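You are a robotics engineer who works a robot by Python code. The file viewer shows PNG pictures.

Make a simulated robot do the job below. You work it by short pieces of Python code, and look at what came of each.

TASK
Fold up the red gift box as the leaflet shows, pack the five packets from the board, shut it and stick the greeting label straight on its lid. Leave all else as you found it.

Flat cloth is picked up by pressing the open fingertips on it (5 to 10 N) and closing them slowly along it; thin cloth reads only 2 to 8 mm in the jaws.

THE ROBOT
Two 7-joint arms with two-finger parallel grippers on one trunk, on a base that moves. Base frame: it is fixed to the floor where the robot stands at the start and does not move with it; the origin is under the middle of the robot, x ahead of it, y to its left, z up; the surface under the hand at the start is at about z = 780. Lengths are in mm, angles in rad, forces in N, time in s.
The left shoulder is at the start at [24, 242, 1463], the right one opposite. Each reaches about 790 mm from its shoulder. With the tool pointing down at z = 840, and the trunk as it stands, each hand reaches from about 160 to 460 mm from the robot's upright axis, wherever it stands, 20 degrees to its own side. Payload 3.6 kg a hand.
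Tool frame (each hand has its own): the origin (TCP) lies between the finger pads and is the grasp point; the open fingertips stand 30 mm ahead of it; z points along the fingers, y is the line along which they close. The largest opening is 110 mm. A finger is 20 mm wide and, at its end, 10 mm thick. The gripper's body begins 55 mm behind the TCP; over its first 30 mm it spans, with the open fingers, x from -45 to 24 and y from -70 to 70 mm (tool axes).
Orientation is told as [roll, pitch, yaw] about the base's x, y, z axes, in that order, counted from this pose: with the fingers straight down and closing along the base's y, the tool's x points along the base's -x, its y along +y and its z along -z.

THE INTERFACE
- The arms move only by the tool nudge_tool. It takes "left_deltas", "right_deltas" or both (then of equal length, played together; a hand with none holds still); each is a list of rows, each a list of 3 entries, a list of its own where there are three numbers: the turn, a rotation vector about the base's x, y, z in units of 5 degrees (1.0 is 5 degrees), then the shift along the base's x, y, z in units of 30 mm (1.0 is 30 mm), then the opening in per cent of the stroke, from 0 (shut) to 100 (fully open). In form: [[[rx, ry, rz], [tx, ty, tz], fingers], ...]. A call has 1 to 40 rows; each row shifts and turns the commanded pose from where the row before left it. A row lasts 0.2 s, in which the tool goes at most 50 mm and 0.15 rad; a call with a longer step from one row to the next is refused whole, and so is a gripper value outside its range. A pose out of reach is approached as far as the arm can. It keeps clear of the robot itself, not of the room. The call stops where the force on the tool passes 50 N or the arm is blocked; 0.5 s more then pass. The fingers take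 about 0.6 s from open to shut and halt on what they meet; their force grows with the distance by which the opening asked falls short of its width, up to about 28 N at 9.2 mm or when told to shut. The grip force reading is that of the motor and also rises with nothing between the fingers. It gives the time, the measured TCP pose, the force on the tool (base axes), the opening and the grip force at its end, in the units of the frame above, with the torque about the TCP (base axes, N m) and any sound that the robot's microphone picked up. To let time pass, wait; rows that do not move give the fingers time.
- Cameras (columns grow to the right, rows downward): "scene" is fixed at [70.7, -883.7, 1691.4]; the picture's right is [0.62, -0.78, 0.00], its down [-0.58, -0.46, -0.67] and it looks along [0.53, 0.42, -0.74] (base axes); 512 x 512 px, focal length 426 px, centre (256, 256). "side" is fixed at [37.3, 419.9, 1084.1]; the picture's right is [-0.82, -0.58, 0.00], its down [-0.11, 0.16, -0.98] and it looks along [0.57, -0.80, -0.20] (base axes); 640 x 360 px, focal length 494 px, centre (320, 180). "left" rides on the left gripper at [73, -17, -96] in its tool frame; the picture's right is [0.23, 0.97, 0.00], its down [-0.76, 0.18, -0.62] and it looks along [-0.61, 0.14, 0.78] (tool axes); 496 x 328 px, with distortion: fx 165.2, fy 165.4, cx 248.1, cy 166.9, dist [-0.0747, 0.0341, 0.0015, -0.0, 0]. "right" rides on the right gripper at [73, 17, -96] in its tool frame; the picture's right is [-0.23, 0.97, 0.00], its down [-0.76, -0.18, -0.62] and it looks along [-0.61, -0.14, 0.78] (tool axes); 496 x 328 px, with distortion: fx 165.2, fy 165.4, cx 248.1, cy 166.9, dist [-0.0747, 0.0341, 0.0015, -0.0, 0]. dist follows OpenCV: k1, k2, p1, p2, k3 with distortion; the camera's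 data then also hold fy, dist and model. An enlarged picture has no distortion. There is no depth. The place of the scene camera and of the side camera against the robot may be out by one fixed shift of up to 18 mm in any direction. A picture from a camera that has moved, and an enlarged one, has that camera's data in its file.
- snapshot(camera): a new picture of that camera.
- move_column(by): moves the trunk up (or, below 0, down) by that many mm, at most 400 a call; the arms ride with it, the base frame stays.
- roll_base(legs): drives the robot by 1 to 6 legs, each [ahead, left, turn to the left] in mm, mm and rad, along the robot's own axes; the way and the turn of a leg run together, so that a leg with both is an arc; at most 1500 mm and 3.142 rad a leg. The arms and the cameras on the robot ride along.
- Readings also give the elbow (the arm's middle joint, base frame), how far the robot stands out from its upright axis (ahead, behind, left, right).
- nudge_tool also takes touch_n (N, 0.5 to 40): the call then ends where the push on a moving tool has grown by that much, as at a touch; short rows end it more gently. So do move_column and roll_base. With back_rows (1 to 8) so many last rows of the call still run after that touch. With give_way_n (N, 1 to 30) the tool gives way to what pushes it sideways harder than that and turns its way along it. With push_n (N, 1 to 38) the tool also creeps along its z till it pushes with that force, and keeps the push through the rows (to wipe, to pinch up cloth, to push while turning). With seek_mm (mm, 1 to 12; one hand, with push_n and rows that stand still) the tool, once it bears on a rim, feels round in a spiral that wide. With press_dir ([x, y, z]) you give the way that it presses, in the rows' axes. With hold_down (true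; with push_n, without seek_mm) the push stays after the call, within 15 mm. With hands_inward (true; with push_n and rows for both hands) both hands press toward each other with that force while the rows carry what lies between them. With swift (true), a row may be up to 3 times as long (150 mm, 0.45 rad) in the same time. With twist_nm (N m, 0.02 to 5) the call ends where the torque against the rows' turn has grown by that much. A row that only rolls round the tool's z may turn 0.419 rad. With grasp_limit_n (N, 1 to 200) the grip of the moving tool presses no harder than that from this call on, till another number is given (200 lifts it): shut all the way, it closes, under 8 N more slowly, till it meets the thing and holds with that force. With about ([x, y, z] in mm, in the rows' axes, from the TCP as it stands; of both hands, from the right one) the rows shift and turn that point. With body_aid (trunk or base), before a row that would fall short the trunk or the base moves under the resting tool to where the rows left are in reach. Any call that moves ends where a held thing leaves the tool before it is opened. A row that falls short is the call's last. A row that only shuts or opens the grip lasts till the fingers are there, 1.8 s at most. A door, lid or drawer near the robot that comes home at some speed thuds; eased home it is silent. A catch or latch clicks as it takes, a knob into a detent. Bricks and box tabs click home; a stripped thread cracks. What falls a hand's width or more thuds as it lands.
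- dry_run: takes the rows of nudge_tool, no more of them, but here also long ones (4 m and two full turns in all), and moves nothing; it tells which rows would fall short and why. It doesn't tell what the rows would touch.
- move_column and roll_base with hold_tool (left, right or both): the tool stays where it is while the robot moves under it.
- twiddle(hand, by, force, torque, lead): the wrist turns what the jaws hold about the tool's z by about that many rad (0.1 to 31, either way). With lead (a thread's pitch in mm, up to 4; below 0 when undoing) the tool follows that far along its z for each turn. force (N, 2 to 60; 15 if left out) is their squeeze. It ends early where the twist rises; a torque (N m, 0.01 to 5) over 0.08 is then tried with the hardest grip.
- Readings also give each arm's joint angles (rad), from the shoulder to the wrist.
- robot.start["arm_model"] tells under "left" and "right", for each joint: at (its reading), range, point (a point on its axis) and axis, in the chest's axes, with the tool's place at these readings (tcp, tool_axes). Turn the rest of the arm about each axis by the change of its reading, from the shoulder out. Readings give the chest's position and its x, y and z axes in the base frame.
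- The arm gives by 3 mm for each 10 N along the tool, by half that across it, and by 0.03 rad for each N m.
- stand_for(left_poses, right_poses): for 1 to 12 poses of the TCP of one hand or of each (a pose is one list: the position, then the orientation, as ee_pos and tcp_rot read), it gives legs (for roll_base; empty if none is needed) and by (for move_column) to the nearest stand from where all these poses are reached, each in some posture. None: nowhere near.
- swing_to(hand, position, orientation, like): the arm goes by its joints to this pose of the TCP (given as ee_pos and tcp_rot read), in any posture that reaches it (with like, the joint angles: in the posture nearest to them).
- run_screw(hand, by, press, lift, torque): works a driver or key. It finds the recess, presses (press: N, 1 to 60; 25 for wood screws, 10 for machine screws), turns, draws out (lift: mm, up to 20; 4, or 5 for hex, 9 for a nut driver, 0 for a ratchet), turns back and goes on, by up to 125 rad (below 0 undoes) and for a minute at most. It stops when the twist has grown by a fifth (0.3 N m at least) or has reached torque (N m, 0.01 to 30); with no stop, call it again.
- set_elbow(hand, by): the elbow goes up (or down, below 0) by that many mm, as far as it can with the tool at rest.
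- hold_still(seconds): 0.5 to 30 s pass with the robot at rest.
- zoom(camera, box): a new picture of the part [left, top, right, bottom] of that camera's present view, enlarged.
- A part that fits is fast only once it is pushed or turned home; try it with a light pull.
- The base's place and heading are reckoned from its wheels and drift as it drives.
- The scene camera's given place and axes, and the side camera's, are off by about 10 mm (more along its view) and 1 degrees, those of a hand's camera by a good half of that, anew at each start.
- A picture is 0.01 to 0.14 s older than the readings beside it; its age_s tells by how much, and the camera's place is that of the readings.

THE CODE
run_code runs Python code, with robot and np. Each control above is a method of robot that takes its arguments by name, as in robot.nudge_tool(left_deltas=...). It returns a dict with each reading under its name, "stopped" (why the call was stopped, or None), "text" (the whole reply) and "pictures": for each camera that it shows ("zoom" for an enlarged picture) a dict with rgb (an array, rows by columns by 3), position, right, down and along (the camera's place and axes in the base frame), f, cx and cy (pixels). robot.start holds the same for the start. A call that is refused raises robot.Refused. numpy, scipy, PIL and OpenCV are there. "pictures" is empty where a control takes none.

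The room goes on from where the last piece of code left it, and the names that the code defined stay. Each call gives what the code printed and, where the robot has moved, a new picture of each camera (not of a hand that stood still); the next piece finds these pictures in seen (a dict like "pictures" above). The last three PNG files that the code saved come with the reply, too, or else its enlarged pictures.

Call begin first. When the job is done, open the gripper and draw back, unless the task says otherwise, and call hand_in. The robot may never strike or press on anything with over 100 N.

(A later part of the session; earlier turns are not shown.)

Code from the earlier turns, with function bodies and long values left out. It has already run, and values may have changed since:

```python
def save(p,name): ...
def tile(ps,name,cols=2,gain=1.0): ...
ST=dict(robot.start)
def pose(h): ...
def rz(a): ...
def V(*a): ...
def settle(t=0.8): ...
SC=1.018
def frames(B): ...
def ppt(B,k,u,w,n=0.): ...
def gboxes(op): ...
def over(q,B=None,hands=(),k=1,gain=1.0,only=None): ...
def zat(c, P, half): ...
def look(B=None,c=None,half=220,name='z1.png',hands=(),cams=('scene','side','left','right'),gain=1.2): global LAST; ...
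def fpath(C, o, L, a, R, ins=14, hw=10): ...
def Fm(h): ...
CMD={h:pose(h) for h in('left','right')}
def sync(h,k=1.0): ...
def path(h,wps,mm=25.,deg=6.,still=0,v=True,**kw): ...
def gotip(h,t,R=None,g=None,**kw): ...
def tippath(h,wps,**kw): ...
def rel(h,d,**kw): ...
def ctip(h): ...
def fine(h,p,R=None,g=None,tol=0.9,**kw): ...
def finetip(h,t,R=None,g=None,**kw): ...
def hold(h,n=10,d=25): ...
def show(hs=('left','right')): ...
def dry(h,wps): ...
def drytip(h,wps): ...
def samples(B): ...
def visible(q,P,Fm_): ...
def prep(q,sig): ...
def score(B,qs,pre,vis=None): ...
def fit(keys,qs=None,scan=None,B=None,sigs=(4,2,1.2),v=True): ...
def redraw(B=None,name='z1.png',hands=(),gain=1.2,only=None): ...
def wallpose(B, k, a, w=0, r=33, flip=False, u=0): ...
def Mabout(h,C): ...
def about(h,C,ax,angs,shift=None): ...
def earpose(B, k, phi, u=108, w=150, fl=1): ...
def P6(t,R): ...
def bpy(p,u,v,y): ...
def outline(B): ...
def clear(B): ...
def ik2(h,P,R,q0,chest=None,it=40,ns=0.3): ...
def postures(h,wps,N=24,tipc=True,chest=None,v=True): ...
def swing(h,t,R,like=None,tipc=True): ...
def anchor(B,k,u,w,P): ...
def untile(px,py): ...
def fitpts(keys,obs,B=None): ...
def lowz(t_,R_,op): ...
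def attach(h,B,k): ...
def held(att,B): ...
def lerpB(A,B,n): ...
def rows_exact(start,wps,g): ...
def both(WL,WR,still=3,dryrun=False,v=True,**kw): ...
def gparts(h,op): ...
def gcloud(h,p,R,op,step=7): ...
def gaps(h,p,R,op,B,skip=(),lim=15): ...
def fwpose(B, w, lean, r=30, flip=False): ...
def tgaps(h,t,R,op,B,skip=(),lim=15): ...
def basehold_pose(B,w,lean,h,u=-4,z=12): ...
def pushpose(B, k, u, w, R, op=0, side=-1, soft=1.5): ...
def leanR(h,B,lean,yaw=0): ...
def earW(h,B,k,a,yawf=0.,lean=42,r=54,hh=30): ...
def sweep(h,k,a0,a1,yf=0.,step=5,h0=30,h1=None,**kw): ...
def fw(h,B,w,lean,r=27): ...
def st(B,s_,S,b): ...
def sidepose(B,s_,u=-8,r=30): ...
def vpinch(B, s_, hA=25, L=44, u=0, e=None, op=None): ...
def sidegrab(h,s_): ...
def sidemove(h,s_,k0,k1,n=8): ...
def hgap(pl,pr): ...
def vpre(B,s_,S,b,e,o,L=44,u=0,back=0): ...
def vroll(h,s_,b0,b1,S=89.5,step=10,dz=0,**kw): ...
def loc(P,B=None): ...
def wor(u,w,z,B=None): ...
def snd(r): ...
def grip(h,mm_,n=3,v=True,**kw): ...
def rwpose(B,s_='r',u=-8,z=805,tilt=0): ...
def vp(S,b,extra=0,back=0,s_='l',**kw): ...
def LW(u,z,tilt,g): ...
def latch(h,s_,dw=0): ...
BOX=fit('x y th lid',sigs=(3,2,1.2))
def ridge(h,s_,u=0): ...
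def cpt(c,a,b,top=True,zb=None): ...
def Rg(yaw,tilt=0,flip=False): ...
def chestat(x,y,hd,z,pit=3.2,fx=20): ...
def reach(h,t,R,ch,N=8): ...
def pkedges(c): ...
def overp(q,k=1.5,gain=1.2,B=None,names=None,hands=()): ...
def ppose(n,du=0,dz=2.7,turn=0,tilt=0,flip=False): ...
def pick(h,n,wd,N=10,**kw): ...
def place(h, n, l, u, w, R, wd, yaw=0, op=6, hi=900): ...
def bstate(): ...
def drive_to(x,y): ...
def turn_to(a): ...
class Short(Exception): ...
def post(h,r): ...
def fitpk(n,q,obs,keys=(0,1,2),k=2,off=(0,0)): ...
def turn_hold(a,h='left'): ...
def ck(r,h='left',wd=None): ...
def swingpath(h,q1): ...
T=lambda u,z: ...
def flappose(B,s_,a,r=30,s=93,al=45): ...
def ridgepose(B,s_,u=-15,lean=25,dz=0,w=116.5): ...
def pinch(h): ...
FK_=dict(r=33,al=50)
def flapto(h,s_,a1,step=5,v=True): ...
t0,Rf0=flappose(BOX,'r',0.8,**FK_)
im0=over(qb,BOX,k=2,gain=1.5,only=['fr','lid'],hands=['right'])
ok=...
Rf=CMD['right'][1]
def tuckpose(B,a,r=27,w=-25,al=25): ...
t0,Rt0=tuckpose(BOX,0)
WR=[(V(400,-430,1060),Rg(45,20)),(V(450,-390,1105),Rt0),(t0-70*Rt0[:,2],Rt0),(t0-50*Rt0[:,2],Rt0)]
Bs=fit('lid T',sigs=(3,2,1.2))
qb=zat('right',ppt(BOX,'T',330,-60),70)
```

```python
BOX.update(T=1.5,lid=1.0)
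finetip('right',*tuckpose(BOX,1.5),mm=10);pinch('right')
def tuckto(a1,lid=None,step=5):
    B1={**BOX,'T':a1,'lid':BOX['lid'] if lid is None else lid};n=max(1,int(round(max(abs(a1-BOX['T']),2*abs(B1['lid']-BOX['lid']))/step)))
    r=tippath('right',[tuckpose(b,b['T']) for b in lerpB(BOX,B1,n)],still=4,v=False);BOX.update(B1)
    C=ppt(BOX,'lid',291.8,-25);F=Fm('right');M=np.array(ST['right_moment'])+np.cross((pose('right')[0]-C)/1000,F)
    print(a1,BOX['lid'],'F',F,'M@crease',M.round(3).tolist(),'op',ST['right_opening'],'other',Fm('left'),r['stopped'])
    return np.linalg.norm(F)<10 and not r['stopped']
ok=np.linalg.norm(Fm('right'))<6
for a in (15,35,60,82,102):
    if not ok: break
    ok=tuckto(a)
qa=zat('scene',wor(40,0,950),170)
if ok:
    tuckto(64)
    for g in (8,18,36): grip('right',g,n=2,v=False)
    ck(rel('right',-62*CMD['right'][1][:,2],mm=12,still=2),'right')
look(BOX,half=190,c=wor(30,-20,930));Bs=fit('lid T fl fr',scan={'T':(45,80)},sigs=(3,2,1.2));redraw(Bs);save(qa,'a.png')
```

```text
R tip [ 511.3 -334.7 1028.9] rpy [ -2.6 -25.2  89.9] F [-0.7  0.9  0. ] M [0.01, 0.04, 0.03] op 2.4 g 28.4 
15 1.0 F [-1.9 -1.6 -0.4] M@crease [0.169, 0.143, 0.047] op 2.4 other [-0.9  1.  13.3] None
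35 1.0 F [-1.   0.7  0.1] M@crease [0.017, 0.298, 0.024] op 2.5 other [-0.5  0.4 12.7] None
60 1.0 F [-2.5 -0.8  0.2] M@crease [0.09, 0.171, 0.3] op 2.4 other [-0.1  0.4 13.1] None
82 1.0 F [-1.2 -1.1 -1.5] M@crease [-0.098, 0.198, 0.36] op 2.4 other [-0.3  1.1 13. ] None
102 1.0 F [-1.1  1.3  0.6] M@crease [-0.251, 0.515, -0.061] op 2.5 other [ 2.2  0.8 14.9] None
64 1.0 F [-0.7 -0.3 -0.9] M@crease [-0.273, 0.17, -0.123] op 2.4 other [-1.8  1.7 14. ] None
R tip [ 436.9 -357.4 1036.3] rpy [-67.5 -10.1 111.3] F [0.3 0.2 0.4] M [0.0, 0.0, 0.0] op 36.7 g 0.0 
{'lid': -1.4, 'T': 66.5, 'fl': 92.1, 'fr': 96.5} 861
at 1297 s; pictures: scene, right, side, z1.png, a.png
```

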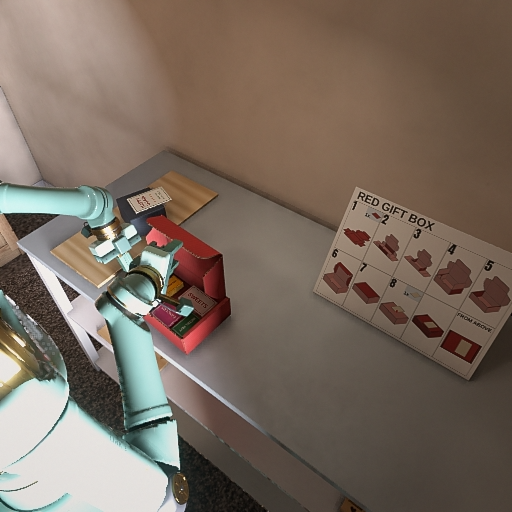

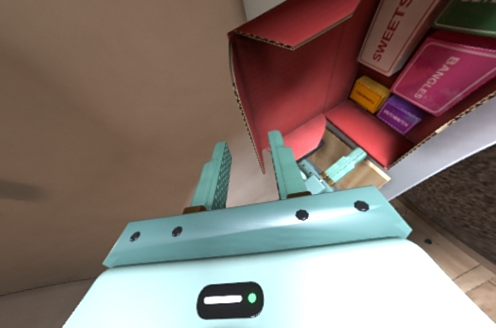

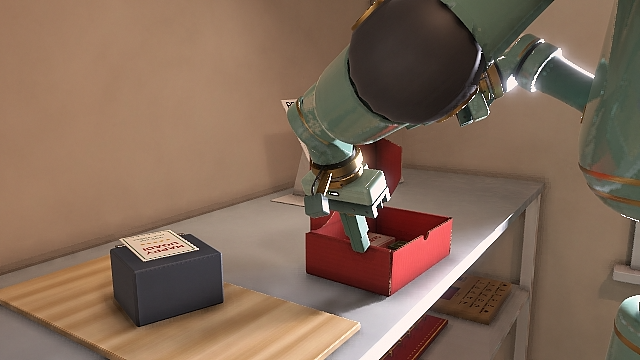

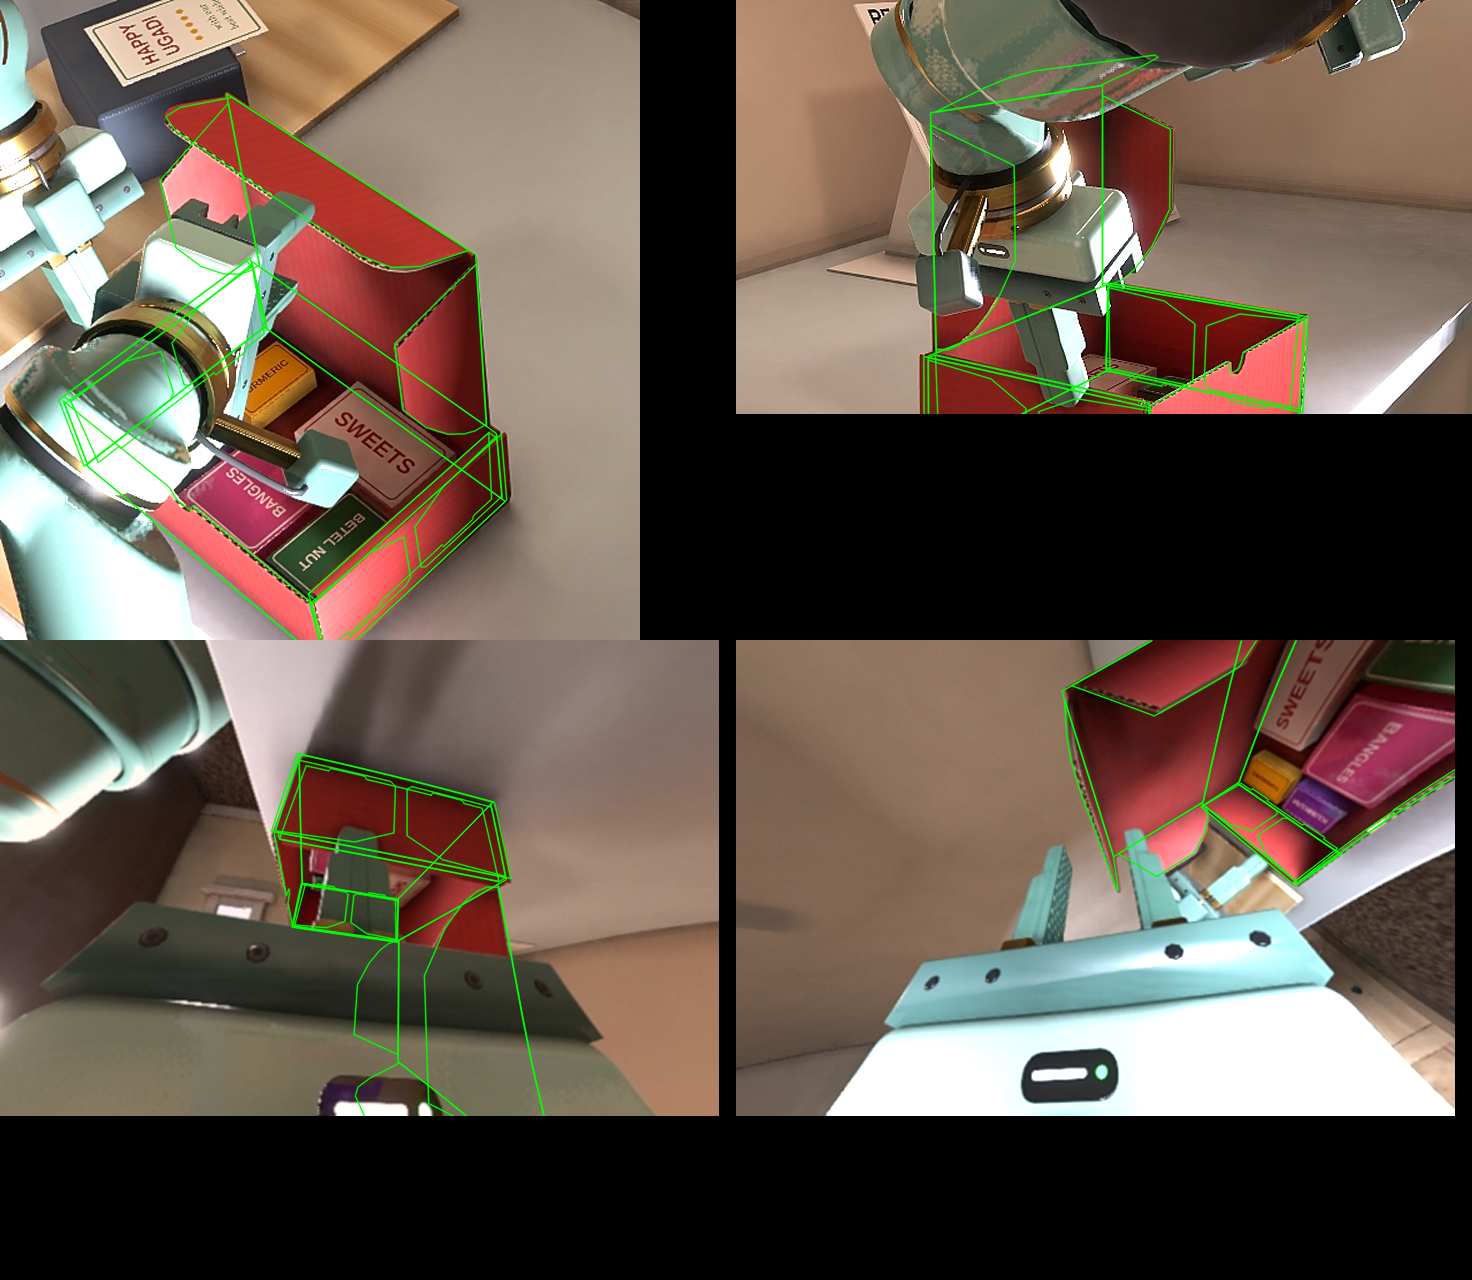

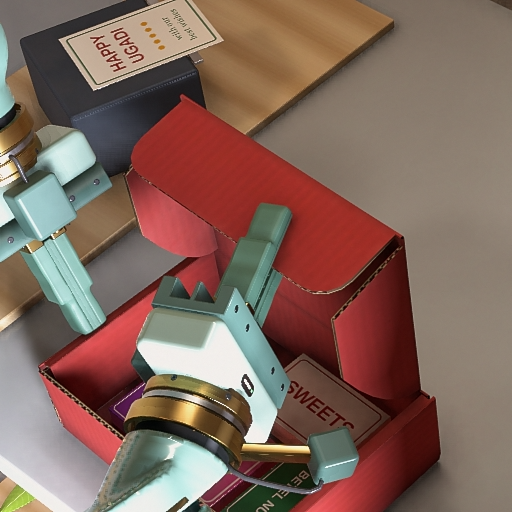

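```python
BOX.update(x=439.8,lid=-1.0,T=65,fr=95)
def lidpose(B,phi,psi,o,LA=30,w=-8,gap=0):
    Bq={**B,'lid':phi};R,t=frames(Bq)['lid'];A=R@V(291.8*SC-LA,w,-1.6-gap)+t
    Rb=rz(B['th']);p_=np.radians(psi);z=Rb@V(np.sin(p_),0,-np.cos(p_));x=Rb@V(0,-1,0);y=np.cross(z,x)
    return A+y*o/2,np.stack([x,y,z],1),o/1.1
def oforT(B,phi,psi,T,LA=30):
    # opening at which finger B holds the tuck at angle T
    t_,R_,_=lidpose(B,phi,psi,0,LA);Rk,t=frames({**B,'lid':phi,'T':T})['T']
    P=np.array([Rk@V(291.8*SC+d,-8,-1.6)+t for d in np.arange(0,62.3,0.5)]);L=(P-t_)@R_
    m=L[:,2]<=0;return L[m,1].max(),np.arange(0,62.3,0.5)[m][L[m,1].argmax()]
def tucktip(B,phi,T):
    return loc(ppt({**B,'lid':phi,'T':T},'T',353,0,-1.6),B)[[0,2]]
print(frames(BOX)['lid'][0][:,2])
for phi in (0,20,40,55,62):
    w_=lidpose(BOX,phi,0.42*phi,104);print(phi,w_[0],tgaps('right',*w_[:2],104,{**BOX,'lid':phi},lim=20),hgap((*pose('left'),0),(w_[0]-30*w_[1][:,2],w_[1],104)))
for phi,psi,T in((62,26,65),(62,26,80),(62,26,90),(62,26,100),(62,26,108),(66,30,108),(70,33,107),(74,36,106),(76,38,105)):
    o,d=oforT(BOX,phi,psi,T);w_=lidpose(BOX,phi,psi,o);print(phi,T,'o',round(o,1),'d',d,'tip',tucktip(BOX,phi,T),tgaps('right',*w_[:2],o,{**BOX,'lid':phi,'T':T},skip=('lid','T'),lim=20))
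w0_=lidpose(BOX,-1,0,104,gap=12)
WR=[(V(430,-345,1075),tuckpose(BOX,35)[1],94),(w0_[0]+[-10,0,85],w0_[1]),w0_]
print(drytip('right',WR+[lidpose(BOX,p,0.42*p,104) for p in(0,20,40,62)]+[lidpose(BOX,76,38,45),lidpose(BOX,90,38,70)]))
```

```text
[-1.  0.  0.]
0 [ 466.5 -315.5  971.4] [(0, 'f2', 'lid'), (1, 'f2', 'T'), (4, 'g2', 'T'), (4, 'g2', 'lid')] 112
20 [ 425.8 -314.4  957.1] [(0, 'f2', 'lid'), (6, 'f2', 'T'), (8, 'g2', 'T'), (8, 'g2', 'lid')] 107
40 [ 390.9 -313.5  929.2] [(0, 'f2', 'lid'), (12, 'f2', 'T'), (14, 'g2', 'T'), (14, 'g2', 'lid')] 98
55 [ 371.2 -313.   900.8] [(0, 'f2', 'lid'), (16, 'f2', 'T'), (18, 'g2', 'T'), (18, 'g2', 'lid')] 91
62 [ 364.5 -312.8  886. ] [(0, 'f2', 'lid'), (17, 'f2', 'T')] 91
62 65 o 80.1 d 62.0 tip [-106.4  885.2] []
62 80 o 70.4 d 56.5 tip [-95.3 873.3] []
62 90 o 53.4 d 41.5 tip [-86.3 867.2] []
62 100 o 43.3 d 33.5 tip [-76.4 862.7] []
62 108 o 37.6 d 29.5 tip [-68.1 860.4] []
66 108 o 37.6 d 29.5 tip [-68.4 850.2] []
70 107 o 38.0 d 29.5 tip [-69.1 840.1] [(15, 'f1', 'F')]
74 106 o 38.1 d 29.0 tip [-69.1 829.9] [(5, 'f1', 'F')]
76 105 o 38.8 d 29.5 tip [-69.3 824.8] [(-1, 'f1', 'F')]
every row is in reach
at 1297 s; pictures: scene, side
```

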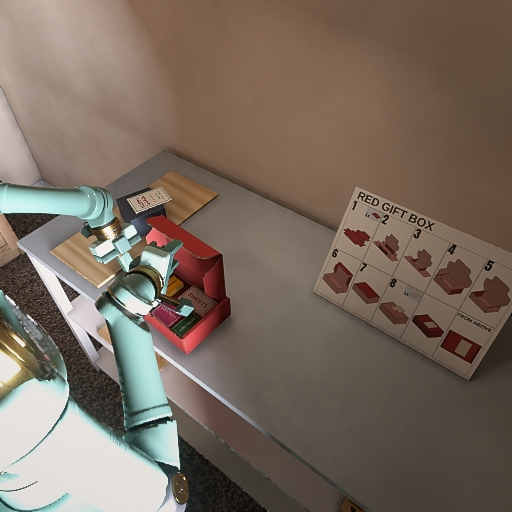

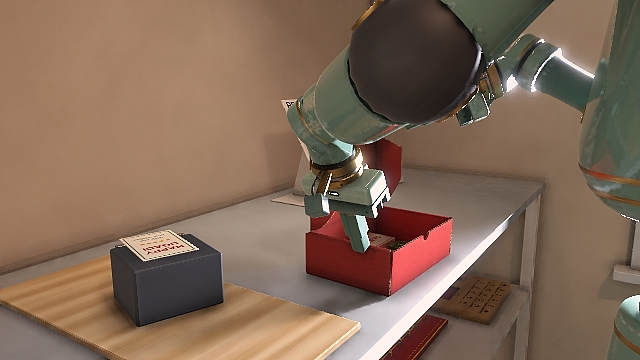

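```python
ck(tippath('right',WR,still=2,mm=18),'right')
def lidto(p1,psi1=None,o1=104,step=3,**kw):
    global LS
    psi1=0.42*p1 if psi1 is None else psi1;a0=np.array(LS);a1=np.array([p1,psi1,o1],float)
    n=max(1,int(np.ceil(max(abs(a1[0]-a0[0])/step,abs(a1[1]-a0[1])/4,abs(a1[2]-a0[2])/5))))
    W=[lidpose(BOX,*(a0+(a1-a0)*(i+1)/n),**kw) for i in range(n)]
    if abs(a1[2]-a0[2])>1: W=[w for w in W for _ in(0,1)]
    r=tippath('right',W,still=4,v=False);LS=list(a1);BOX['lid']=p1
    print(a1,'F',Fm('right'),'op',ST['right_opening'],'g',ST['right_grip_force'],'other',Fm('left'),r['stopped'])
    return np.linalg.norm(Fm('right'))<6 and not r['stopped']
LS=[-1,0,104]
gotip('right',*lidpose(BOX,-1,0,104),mm=4,still=2)
for p in (10,20,30,40):
    if not lidto(p): break
look(BOX,half=170,c=wor(20,-10,900));Bs=fit('lid T fl fr',sigs=(3,2,1.2));redraw(Bs)
```

```text
R tip [ 480.3 -315.6  972.3] rpy [-0.1 -0.1 88.6] F [-1.1 -0.4 -0.7] M [0.03, 0.0, 0.03] op 103.5 g 0.1 
R tip [ 468.9 -314.9  974.3] rpy [-0.2 -0.1 88.5] F [-0.1 -0.9  0.6] M [0.01, 0.01, 0.04] op 103.5 g 0.0 
[ 10.    4.2 104. ] F [ 0.7  0.5 -0.3] op 103.6 g 0.5 other [ 0.   0.6 13.3] None
[ 20.    8.4 104. ] F [3.  0.1 0.8] op 103.7 g 0.5 other [-0.1  0.  14.3] None
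[ 30.   12.6 104. ] F [1.1 0.7 0.5] op 104.3 g 0.9 other [-0.6  0.5 12.8] None
[ 40.   16.8 104. ] F [ 0.9 -0.9  2.4] op 104.2 g 0.7 other [-0.6  1.4 13.8] None
{'lid': 39.1, 'T': 63.4, 'fl': 93.6, 'fr': 93.3} 686
at 1309 s; pictures: scene, right, side, z1.png
```

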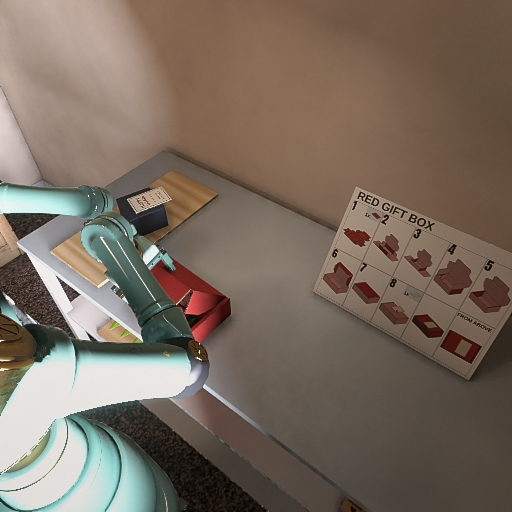

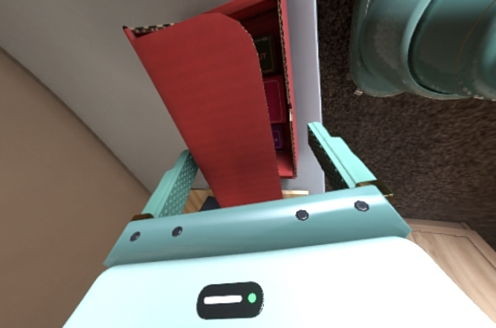

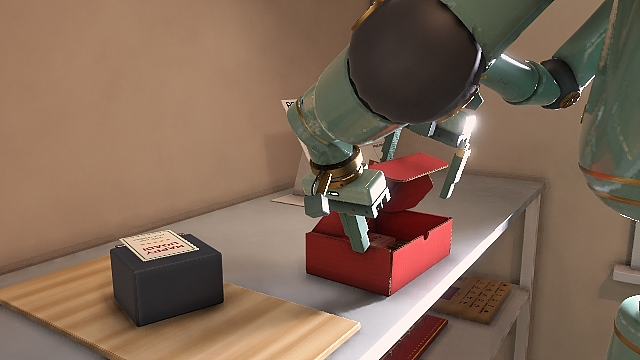

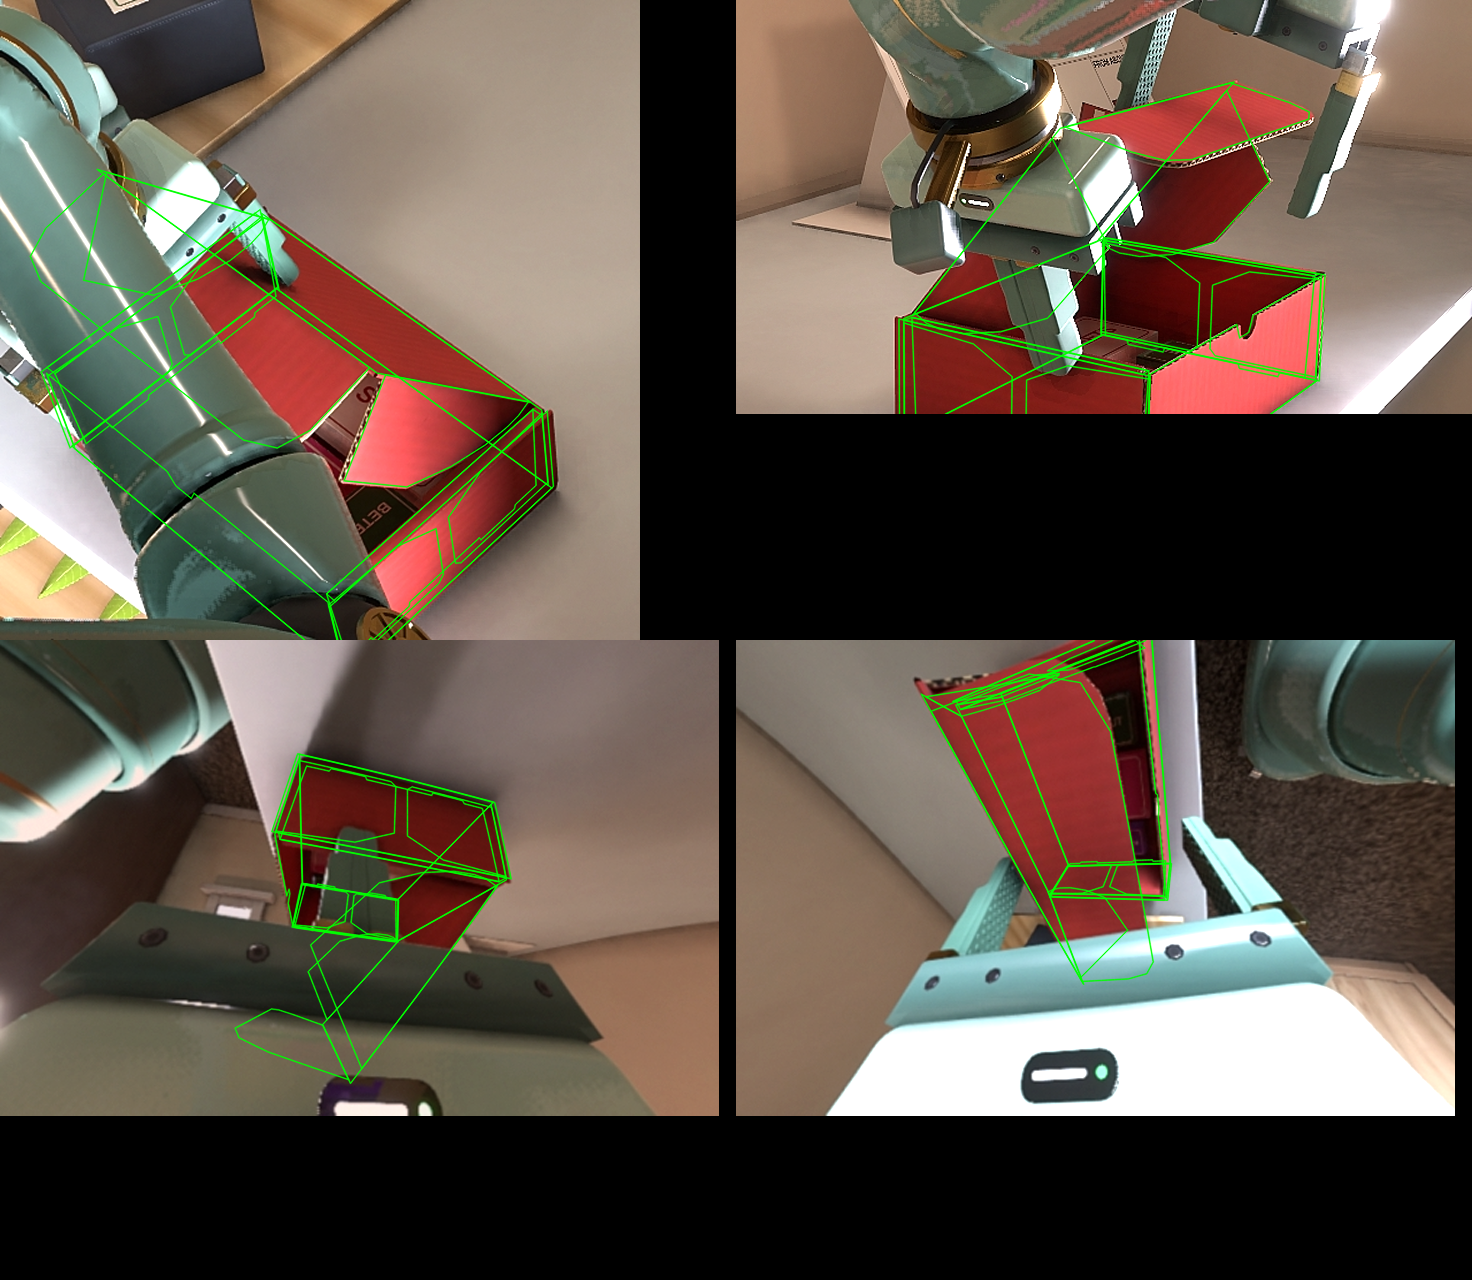

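```python
ok=True
for p in (48,55,62):
    ok=ok and lidto(p)
for o in (84,70,55,44,38):
    ok=ok and lidto(62,26,o)
BOX['T']=105
look(BOX,half=150,c=wor(-20,-10,880));Bs=fit('lid T fl fr',sigs=(3,2,1.2));redraw(Bs);print(tucktip(Bs,Bs['lid'],Bs['T']))
tile([over(zat('side',wor(-70,0,865),80),k=1.5,gain=1.3),over(zat('right',wor(-72,-60,860),60),k=2,gain=1.3)],'z2.png')
```

```text
[ 48.   20.2 104. ] F [ 2.2 -1.3  1.5] op 104.3 g 1.4 other [ 0.   0.4 14.1] None
[ 55.   23.1 104. ] F [1.  0.7 2.1] op 104.2 g 0.6 other [-0.9  0.6 13.6] None
[ 62.  26. 104.] F [1.3 0.2 1. ] op 104.2 g 0.8 other [ 0.7  0.4 12.6] None
[62. 26. 84.] F [ 0.6 -0.2  1.8] op 84.8 g 0.4 other [-0.1  1.3 13.6] None
[62. 26. 70.] F [-1.   0.4  5.3] op 75.8 g 17.4 other [ 0.1  0.8 13.2] None
[62. 26. 55.] F [-4.5  0.6 10.2] op 73.5 g 23.0 other [ 0.9  0.7 13.9] None
{'lid': 66.1, 'T': 98.6, 'fl': 99.2, 'fr': 102.3} 545
[-78.3 852.2]
at 1320 s; pictures: scene, right, side, z1.png, z2.png
```

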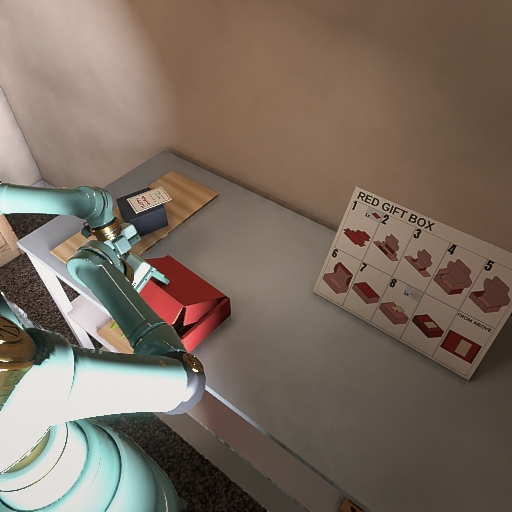

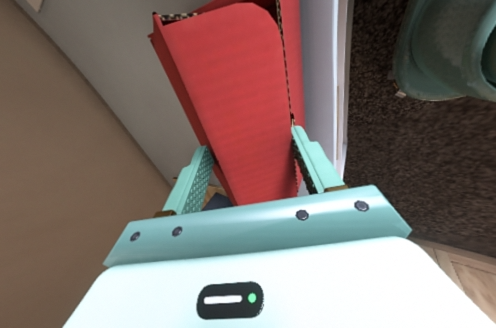

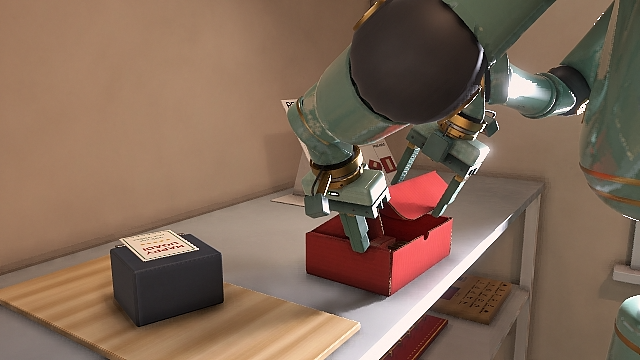

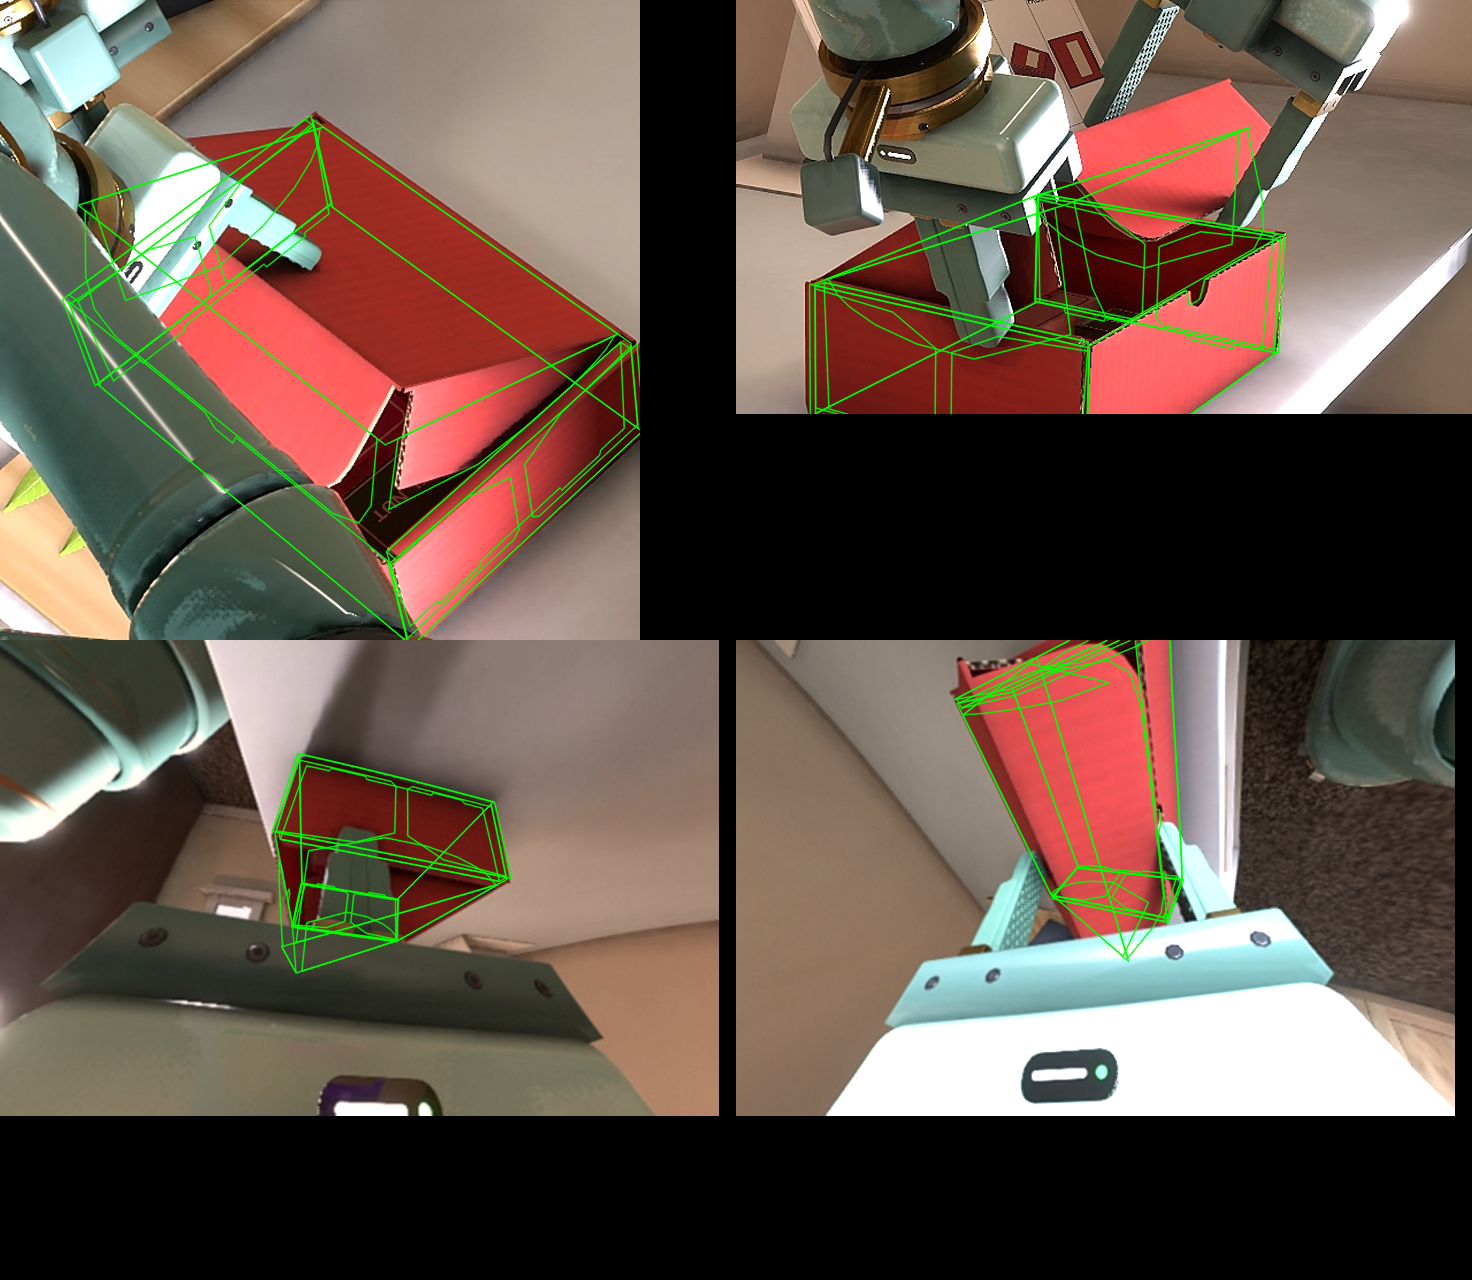

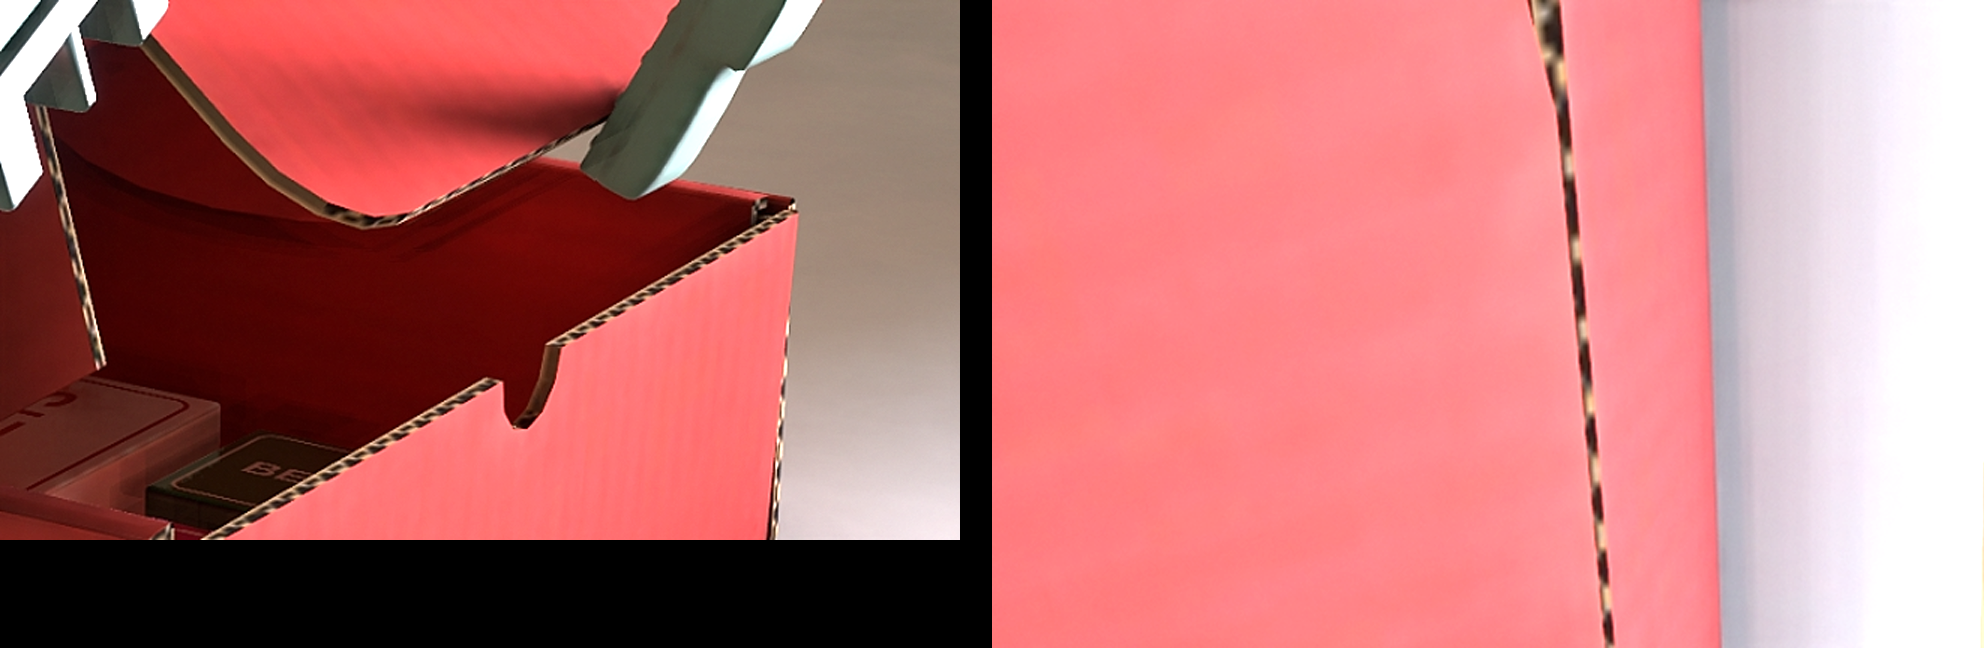

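```python
sync('right',0.5)
W=[lidpose(BOX,62,26,o) for o in(76,76,84,84,94,94,104,104)]
tippath('right',W,still=3);LS=[62,26,104]
lidto(62,9,104)
BOX.update(T=65,fl=93,fr=94)
look(BOX,half=150,c=wor(-20,-10,880));Bs=fit('lid T',scan={'lid':(54,68),'T':(55,80)},sigs=(3,2,1.2));Bs=fit('x y th lid T',B=Bs,sigs=(2,1.2));redraw(Bs,hands=['right'])
def vlid(B,phi,T,LA=30,d=35,w=-8,extra=0):
    Fq=frames({**B,'lid':phi,'T':T});R,t=Fq['lid'];A=R@V(291.8*SC-LA,w,-1.6)+t;R,t=Fq['T'];P=R@V(291.8*SC+d,w,-1.6)+t
    y=P-A;o=np.linalg.norm(y);y/=o;x=rz(B['th'])@V(0,-1,0);z=np.cross(x,y)
    return A+y*(o+extra)/2,np.stack([x,y,z],1),(o+extra)/1.1
for T in(65,80,95,108):
    w_=vlid(BOX,62,T);print(T,w_[0],round(np.degrees(np.arccos(-w_[1][2,2])),1),round(w_[2]*1.1,1))
```

```text
R tip [ 364.3 -313.9  883.4] rpy [-25.    0.3  88.5] F [ 0.4 -0.1  1.3] M [-0.03, -0.05, 0.01] op 104.2 g 0.1 
[ 62.   9. 104.] F [0.9 0.4 0.4] op 104.2 g 0.1 other [-0.4  1.1 13.9] None
{'lid': 61.9, 'T': 69.0} 691
{'x': 440.4, 'y': -308.5, 'th': -2.1, 'lid': 61.9, 'T': 68.8} 750
65 [ 383.1 -313.3  905.2] 7.2 56.6
80 [ 386.2 -313.4  901.8] 15.5 51.9
95 [ 390.  -313.5  899.3] 24.1 46.4
108 [ 393.7 -313.6  898. ] 31.7 41.0
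at 1324 s; pictures: scene, right, side, z1.png
```

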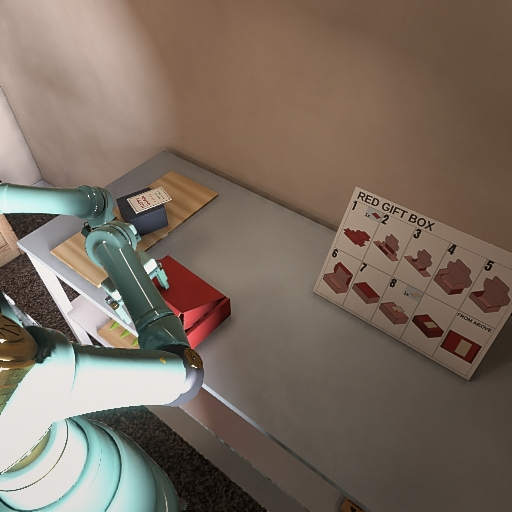

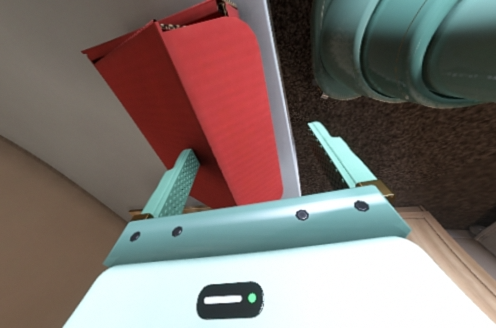

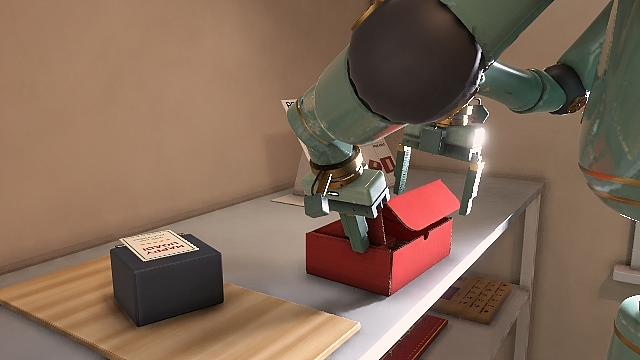

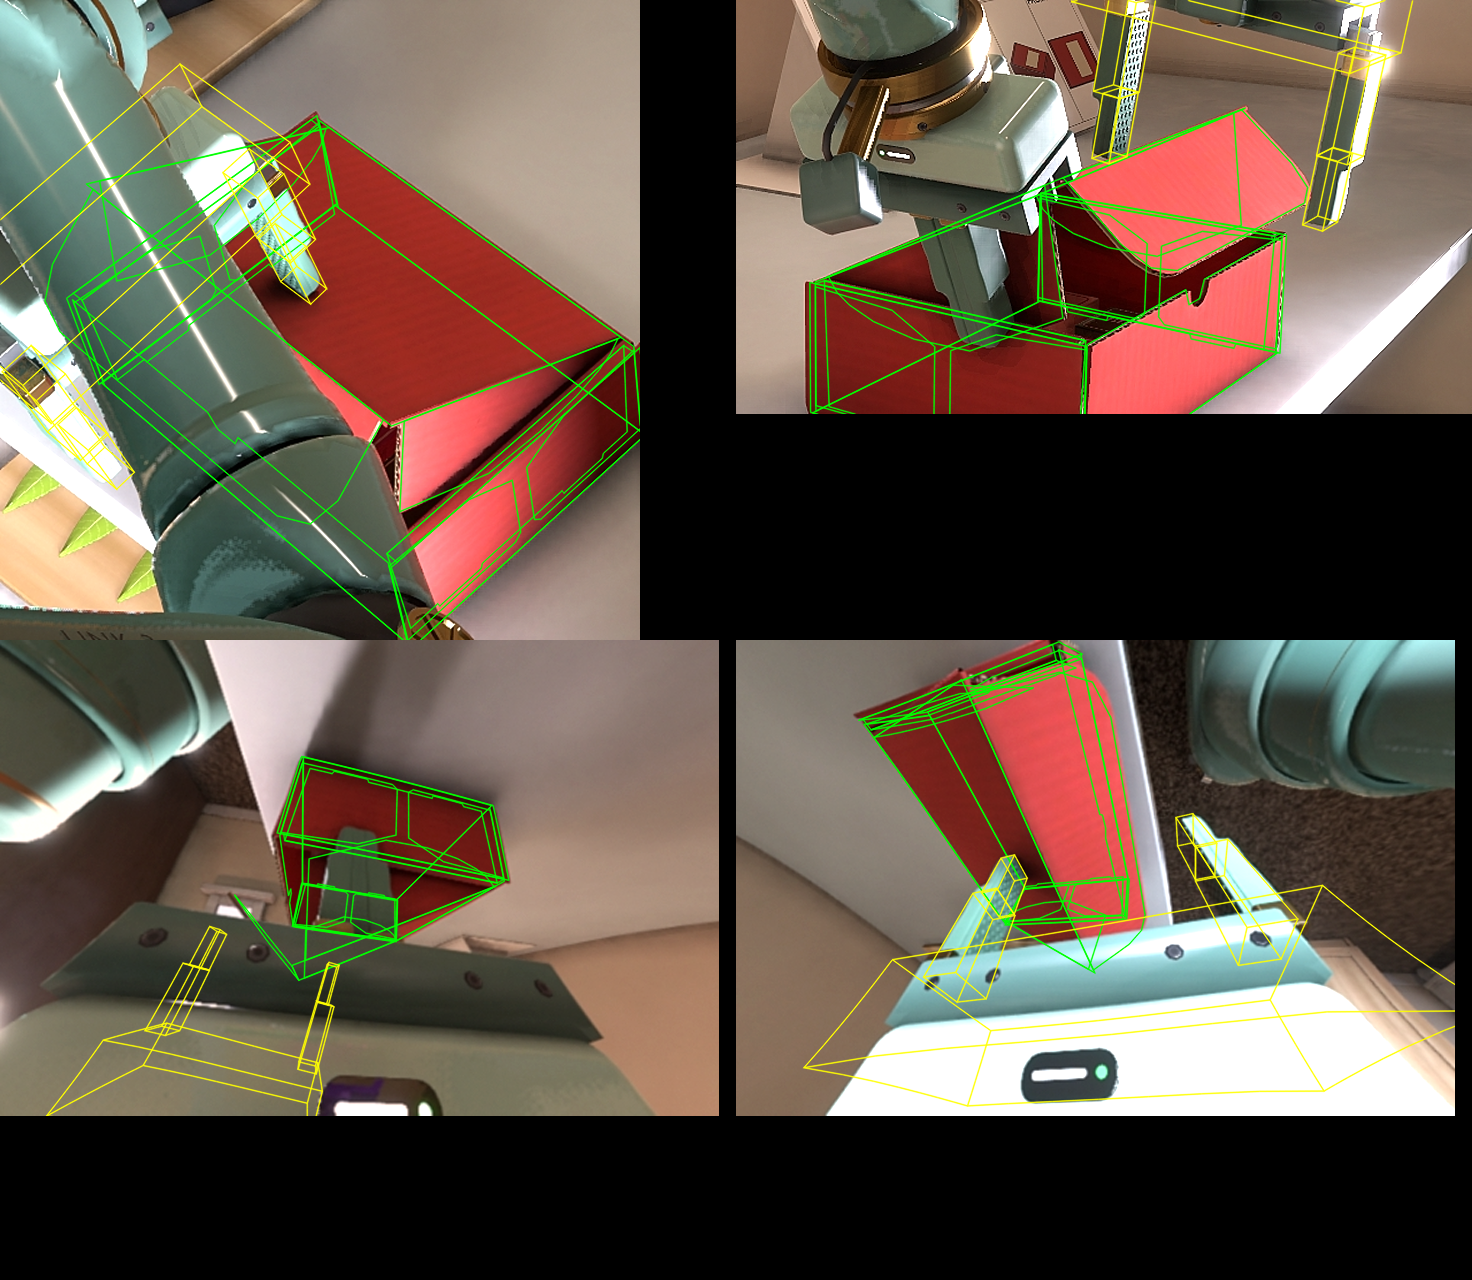

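```python
BOX.update(x=440.0,y=-307.5,th=-1.8,lid=62,T=69)
W=[vlid(BOX,62,69,extra=e) for e in(38,38,28,28,18,18,10,10,3,3)]
tippath('right',W,still=3)
def vto(phi,T,n=1,**kw):
    W=[]
    for b in lerpB(BOX,{**BOX,'lid':phi,'T':T},n): w_=vlid(BOX,b['lid'],b['T'],**kw);W+=[w_,w_]
    r=tippath('right',W,still=3,v=False,deg=7.5);BOX.update(lid=phi,T=T)
    print(phi,T,'F',Fm('right'),'op',ST['right_opening'],'asked',round(w_[2]*1.1,1),'g',ST['right_grip_force'],'other',Fm('left'),r['stopped'])
    return np.linalg.norm(Fm('right'))<7 and ST['right_grip_force']<14
for T in (79,89,99,108):
    if not vto(62,T): break
look(BOX,half=150,c=wor(-20,-10,880));Bs=fit('lid T',scan={'lid':(54,68),'T':(85,115)},sigs=(3,2,1.2));redraw(Bs);print(tucktip(Bs,Bs['lid'],Bs['T']))
```

```text
R tip [ 381.5 -314.8  903.4] rpy [-8.9  0.1 88.2] F [ 0.3 -0.6  0.6] M [0.03, -0.04, -0.02] op 58.7 g 0.2 
62 79 F [-1.5  1.   0.2] op 52.8 asked 52.3 g 0.1 other [-0.1  0.6 13.7] None
62 89 F [-1.5  0.1  1.4] op 49.0 asked 48.7 g 0.9 other [ 0.4  1.7 13.2] None
62 99 F [-2.7 -0.1  1.6] op 45.4 asked 44.8 g 1.0 other [ 0.3  1.5 13.7] None
62 108 F [-3.6 -1.8  2.6] op 41.5 asked 41.0 g 1.0 other [ 0.5  1.7 13.2] None
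{'lid': 61.9, 'T': 99.5} 847
[-77.  863.1]
at 1331 s; pictures: scene, right, side, z1.png
```

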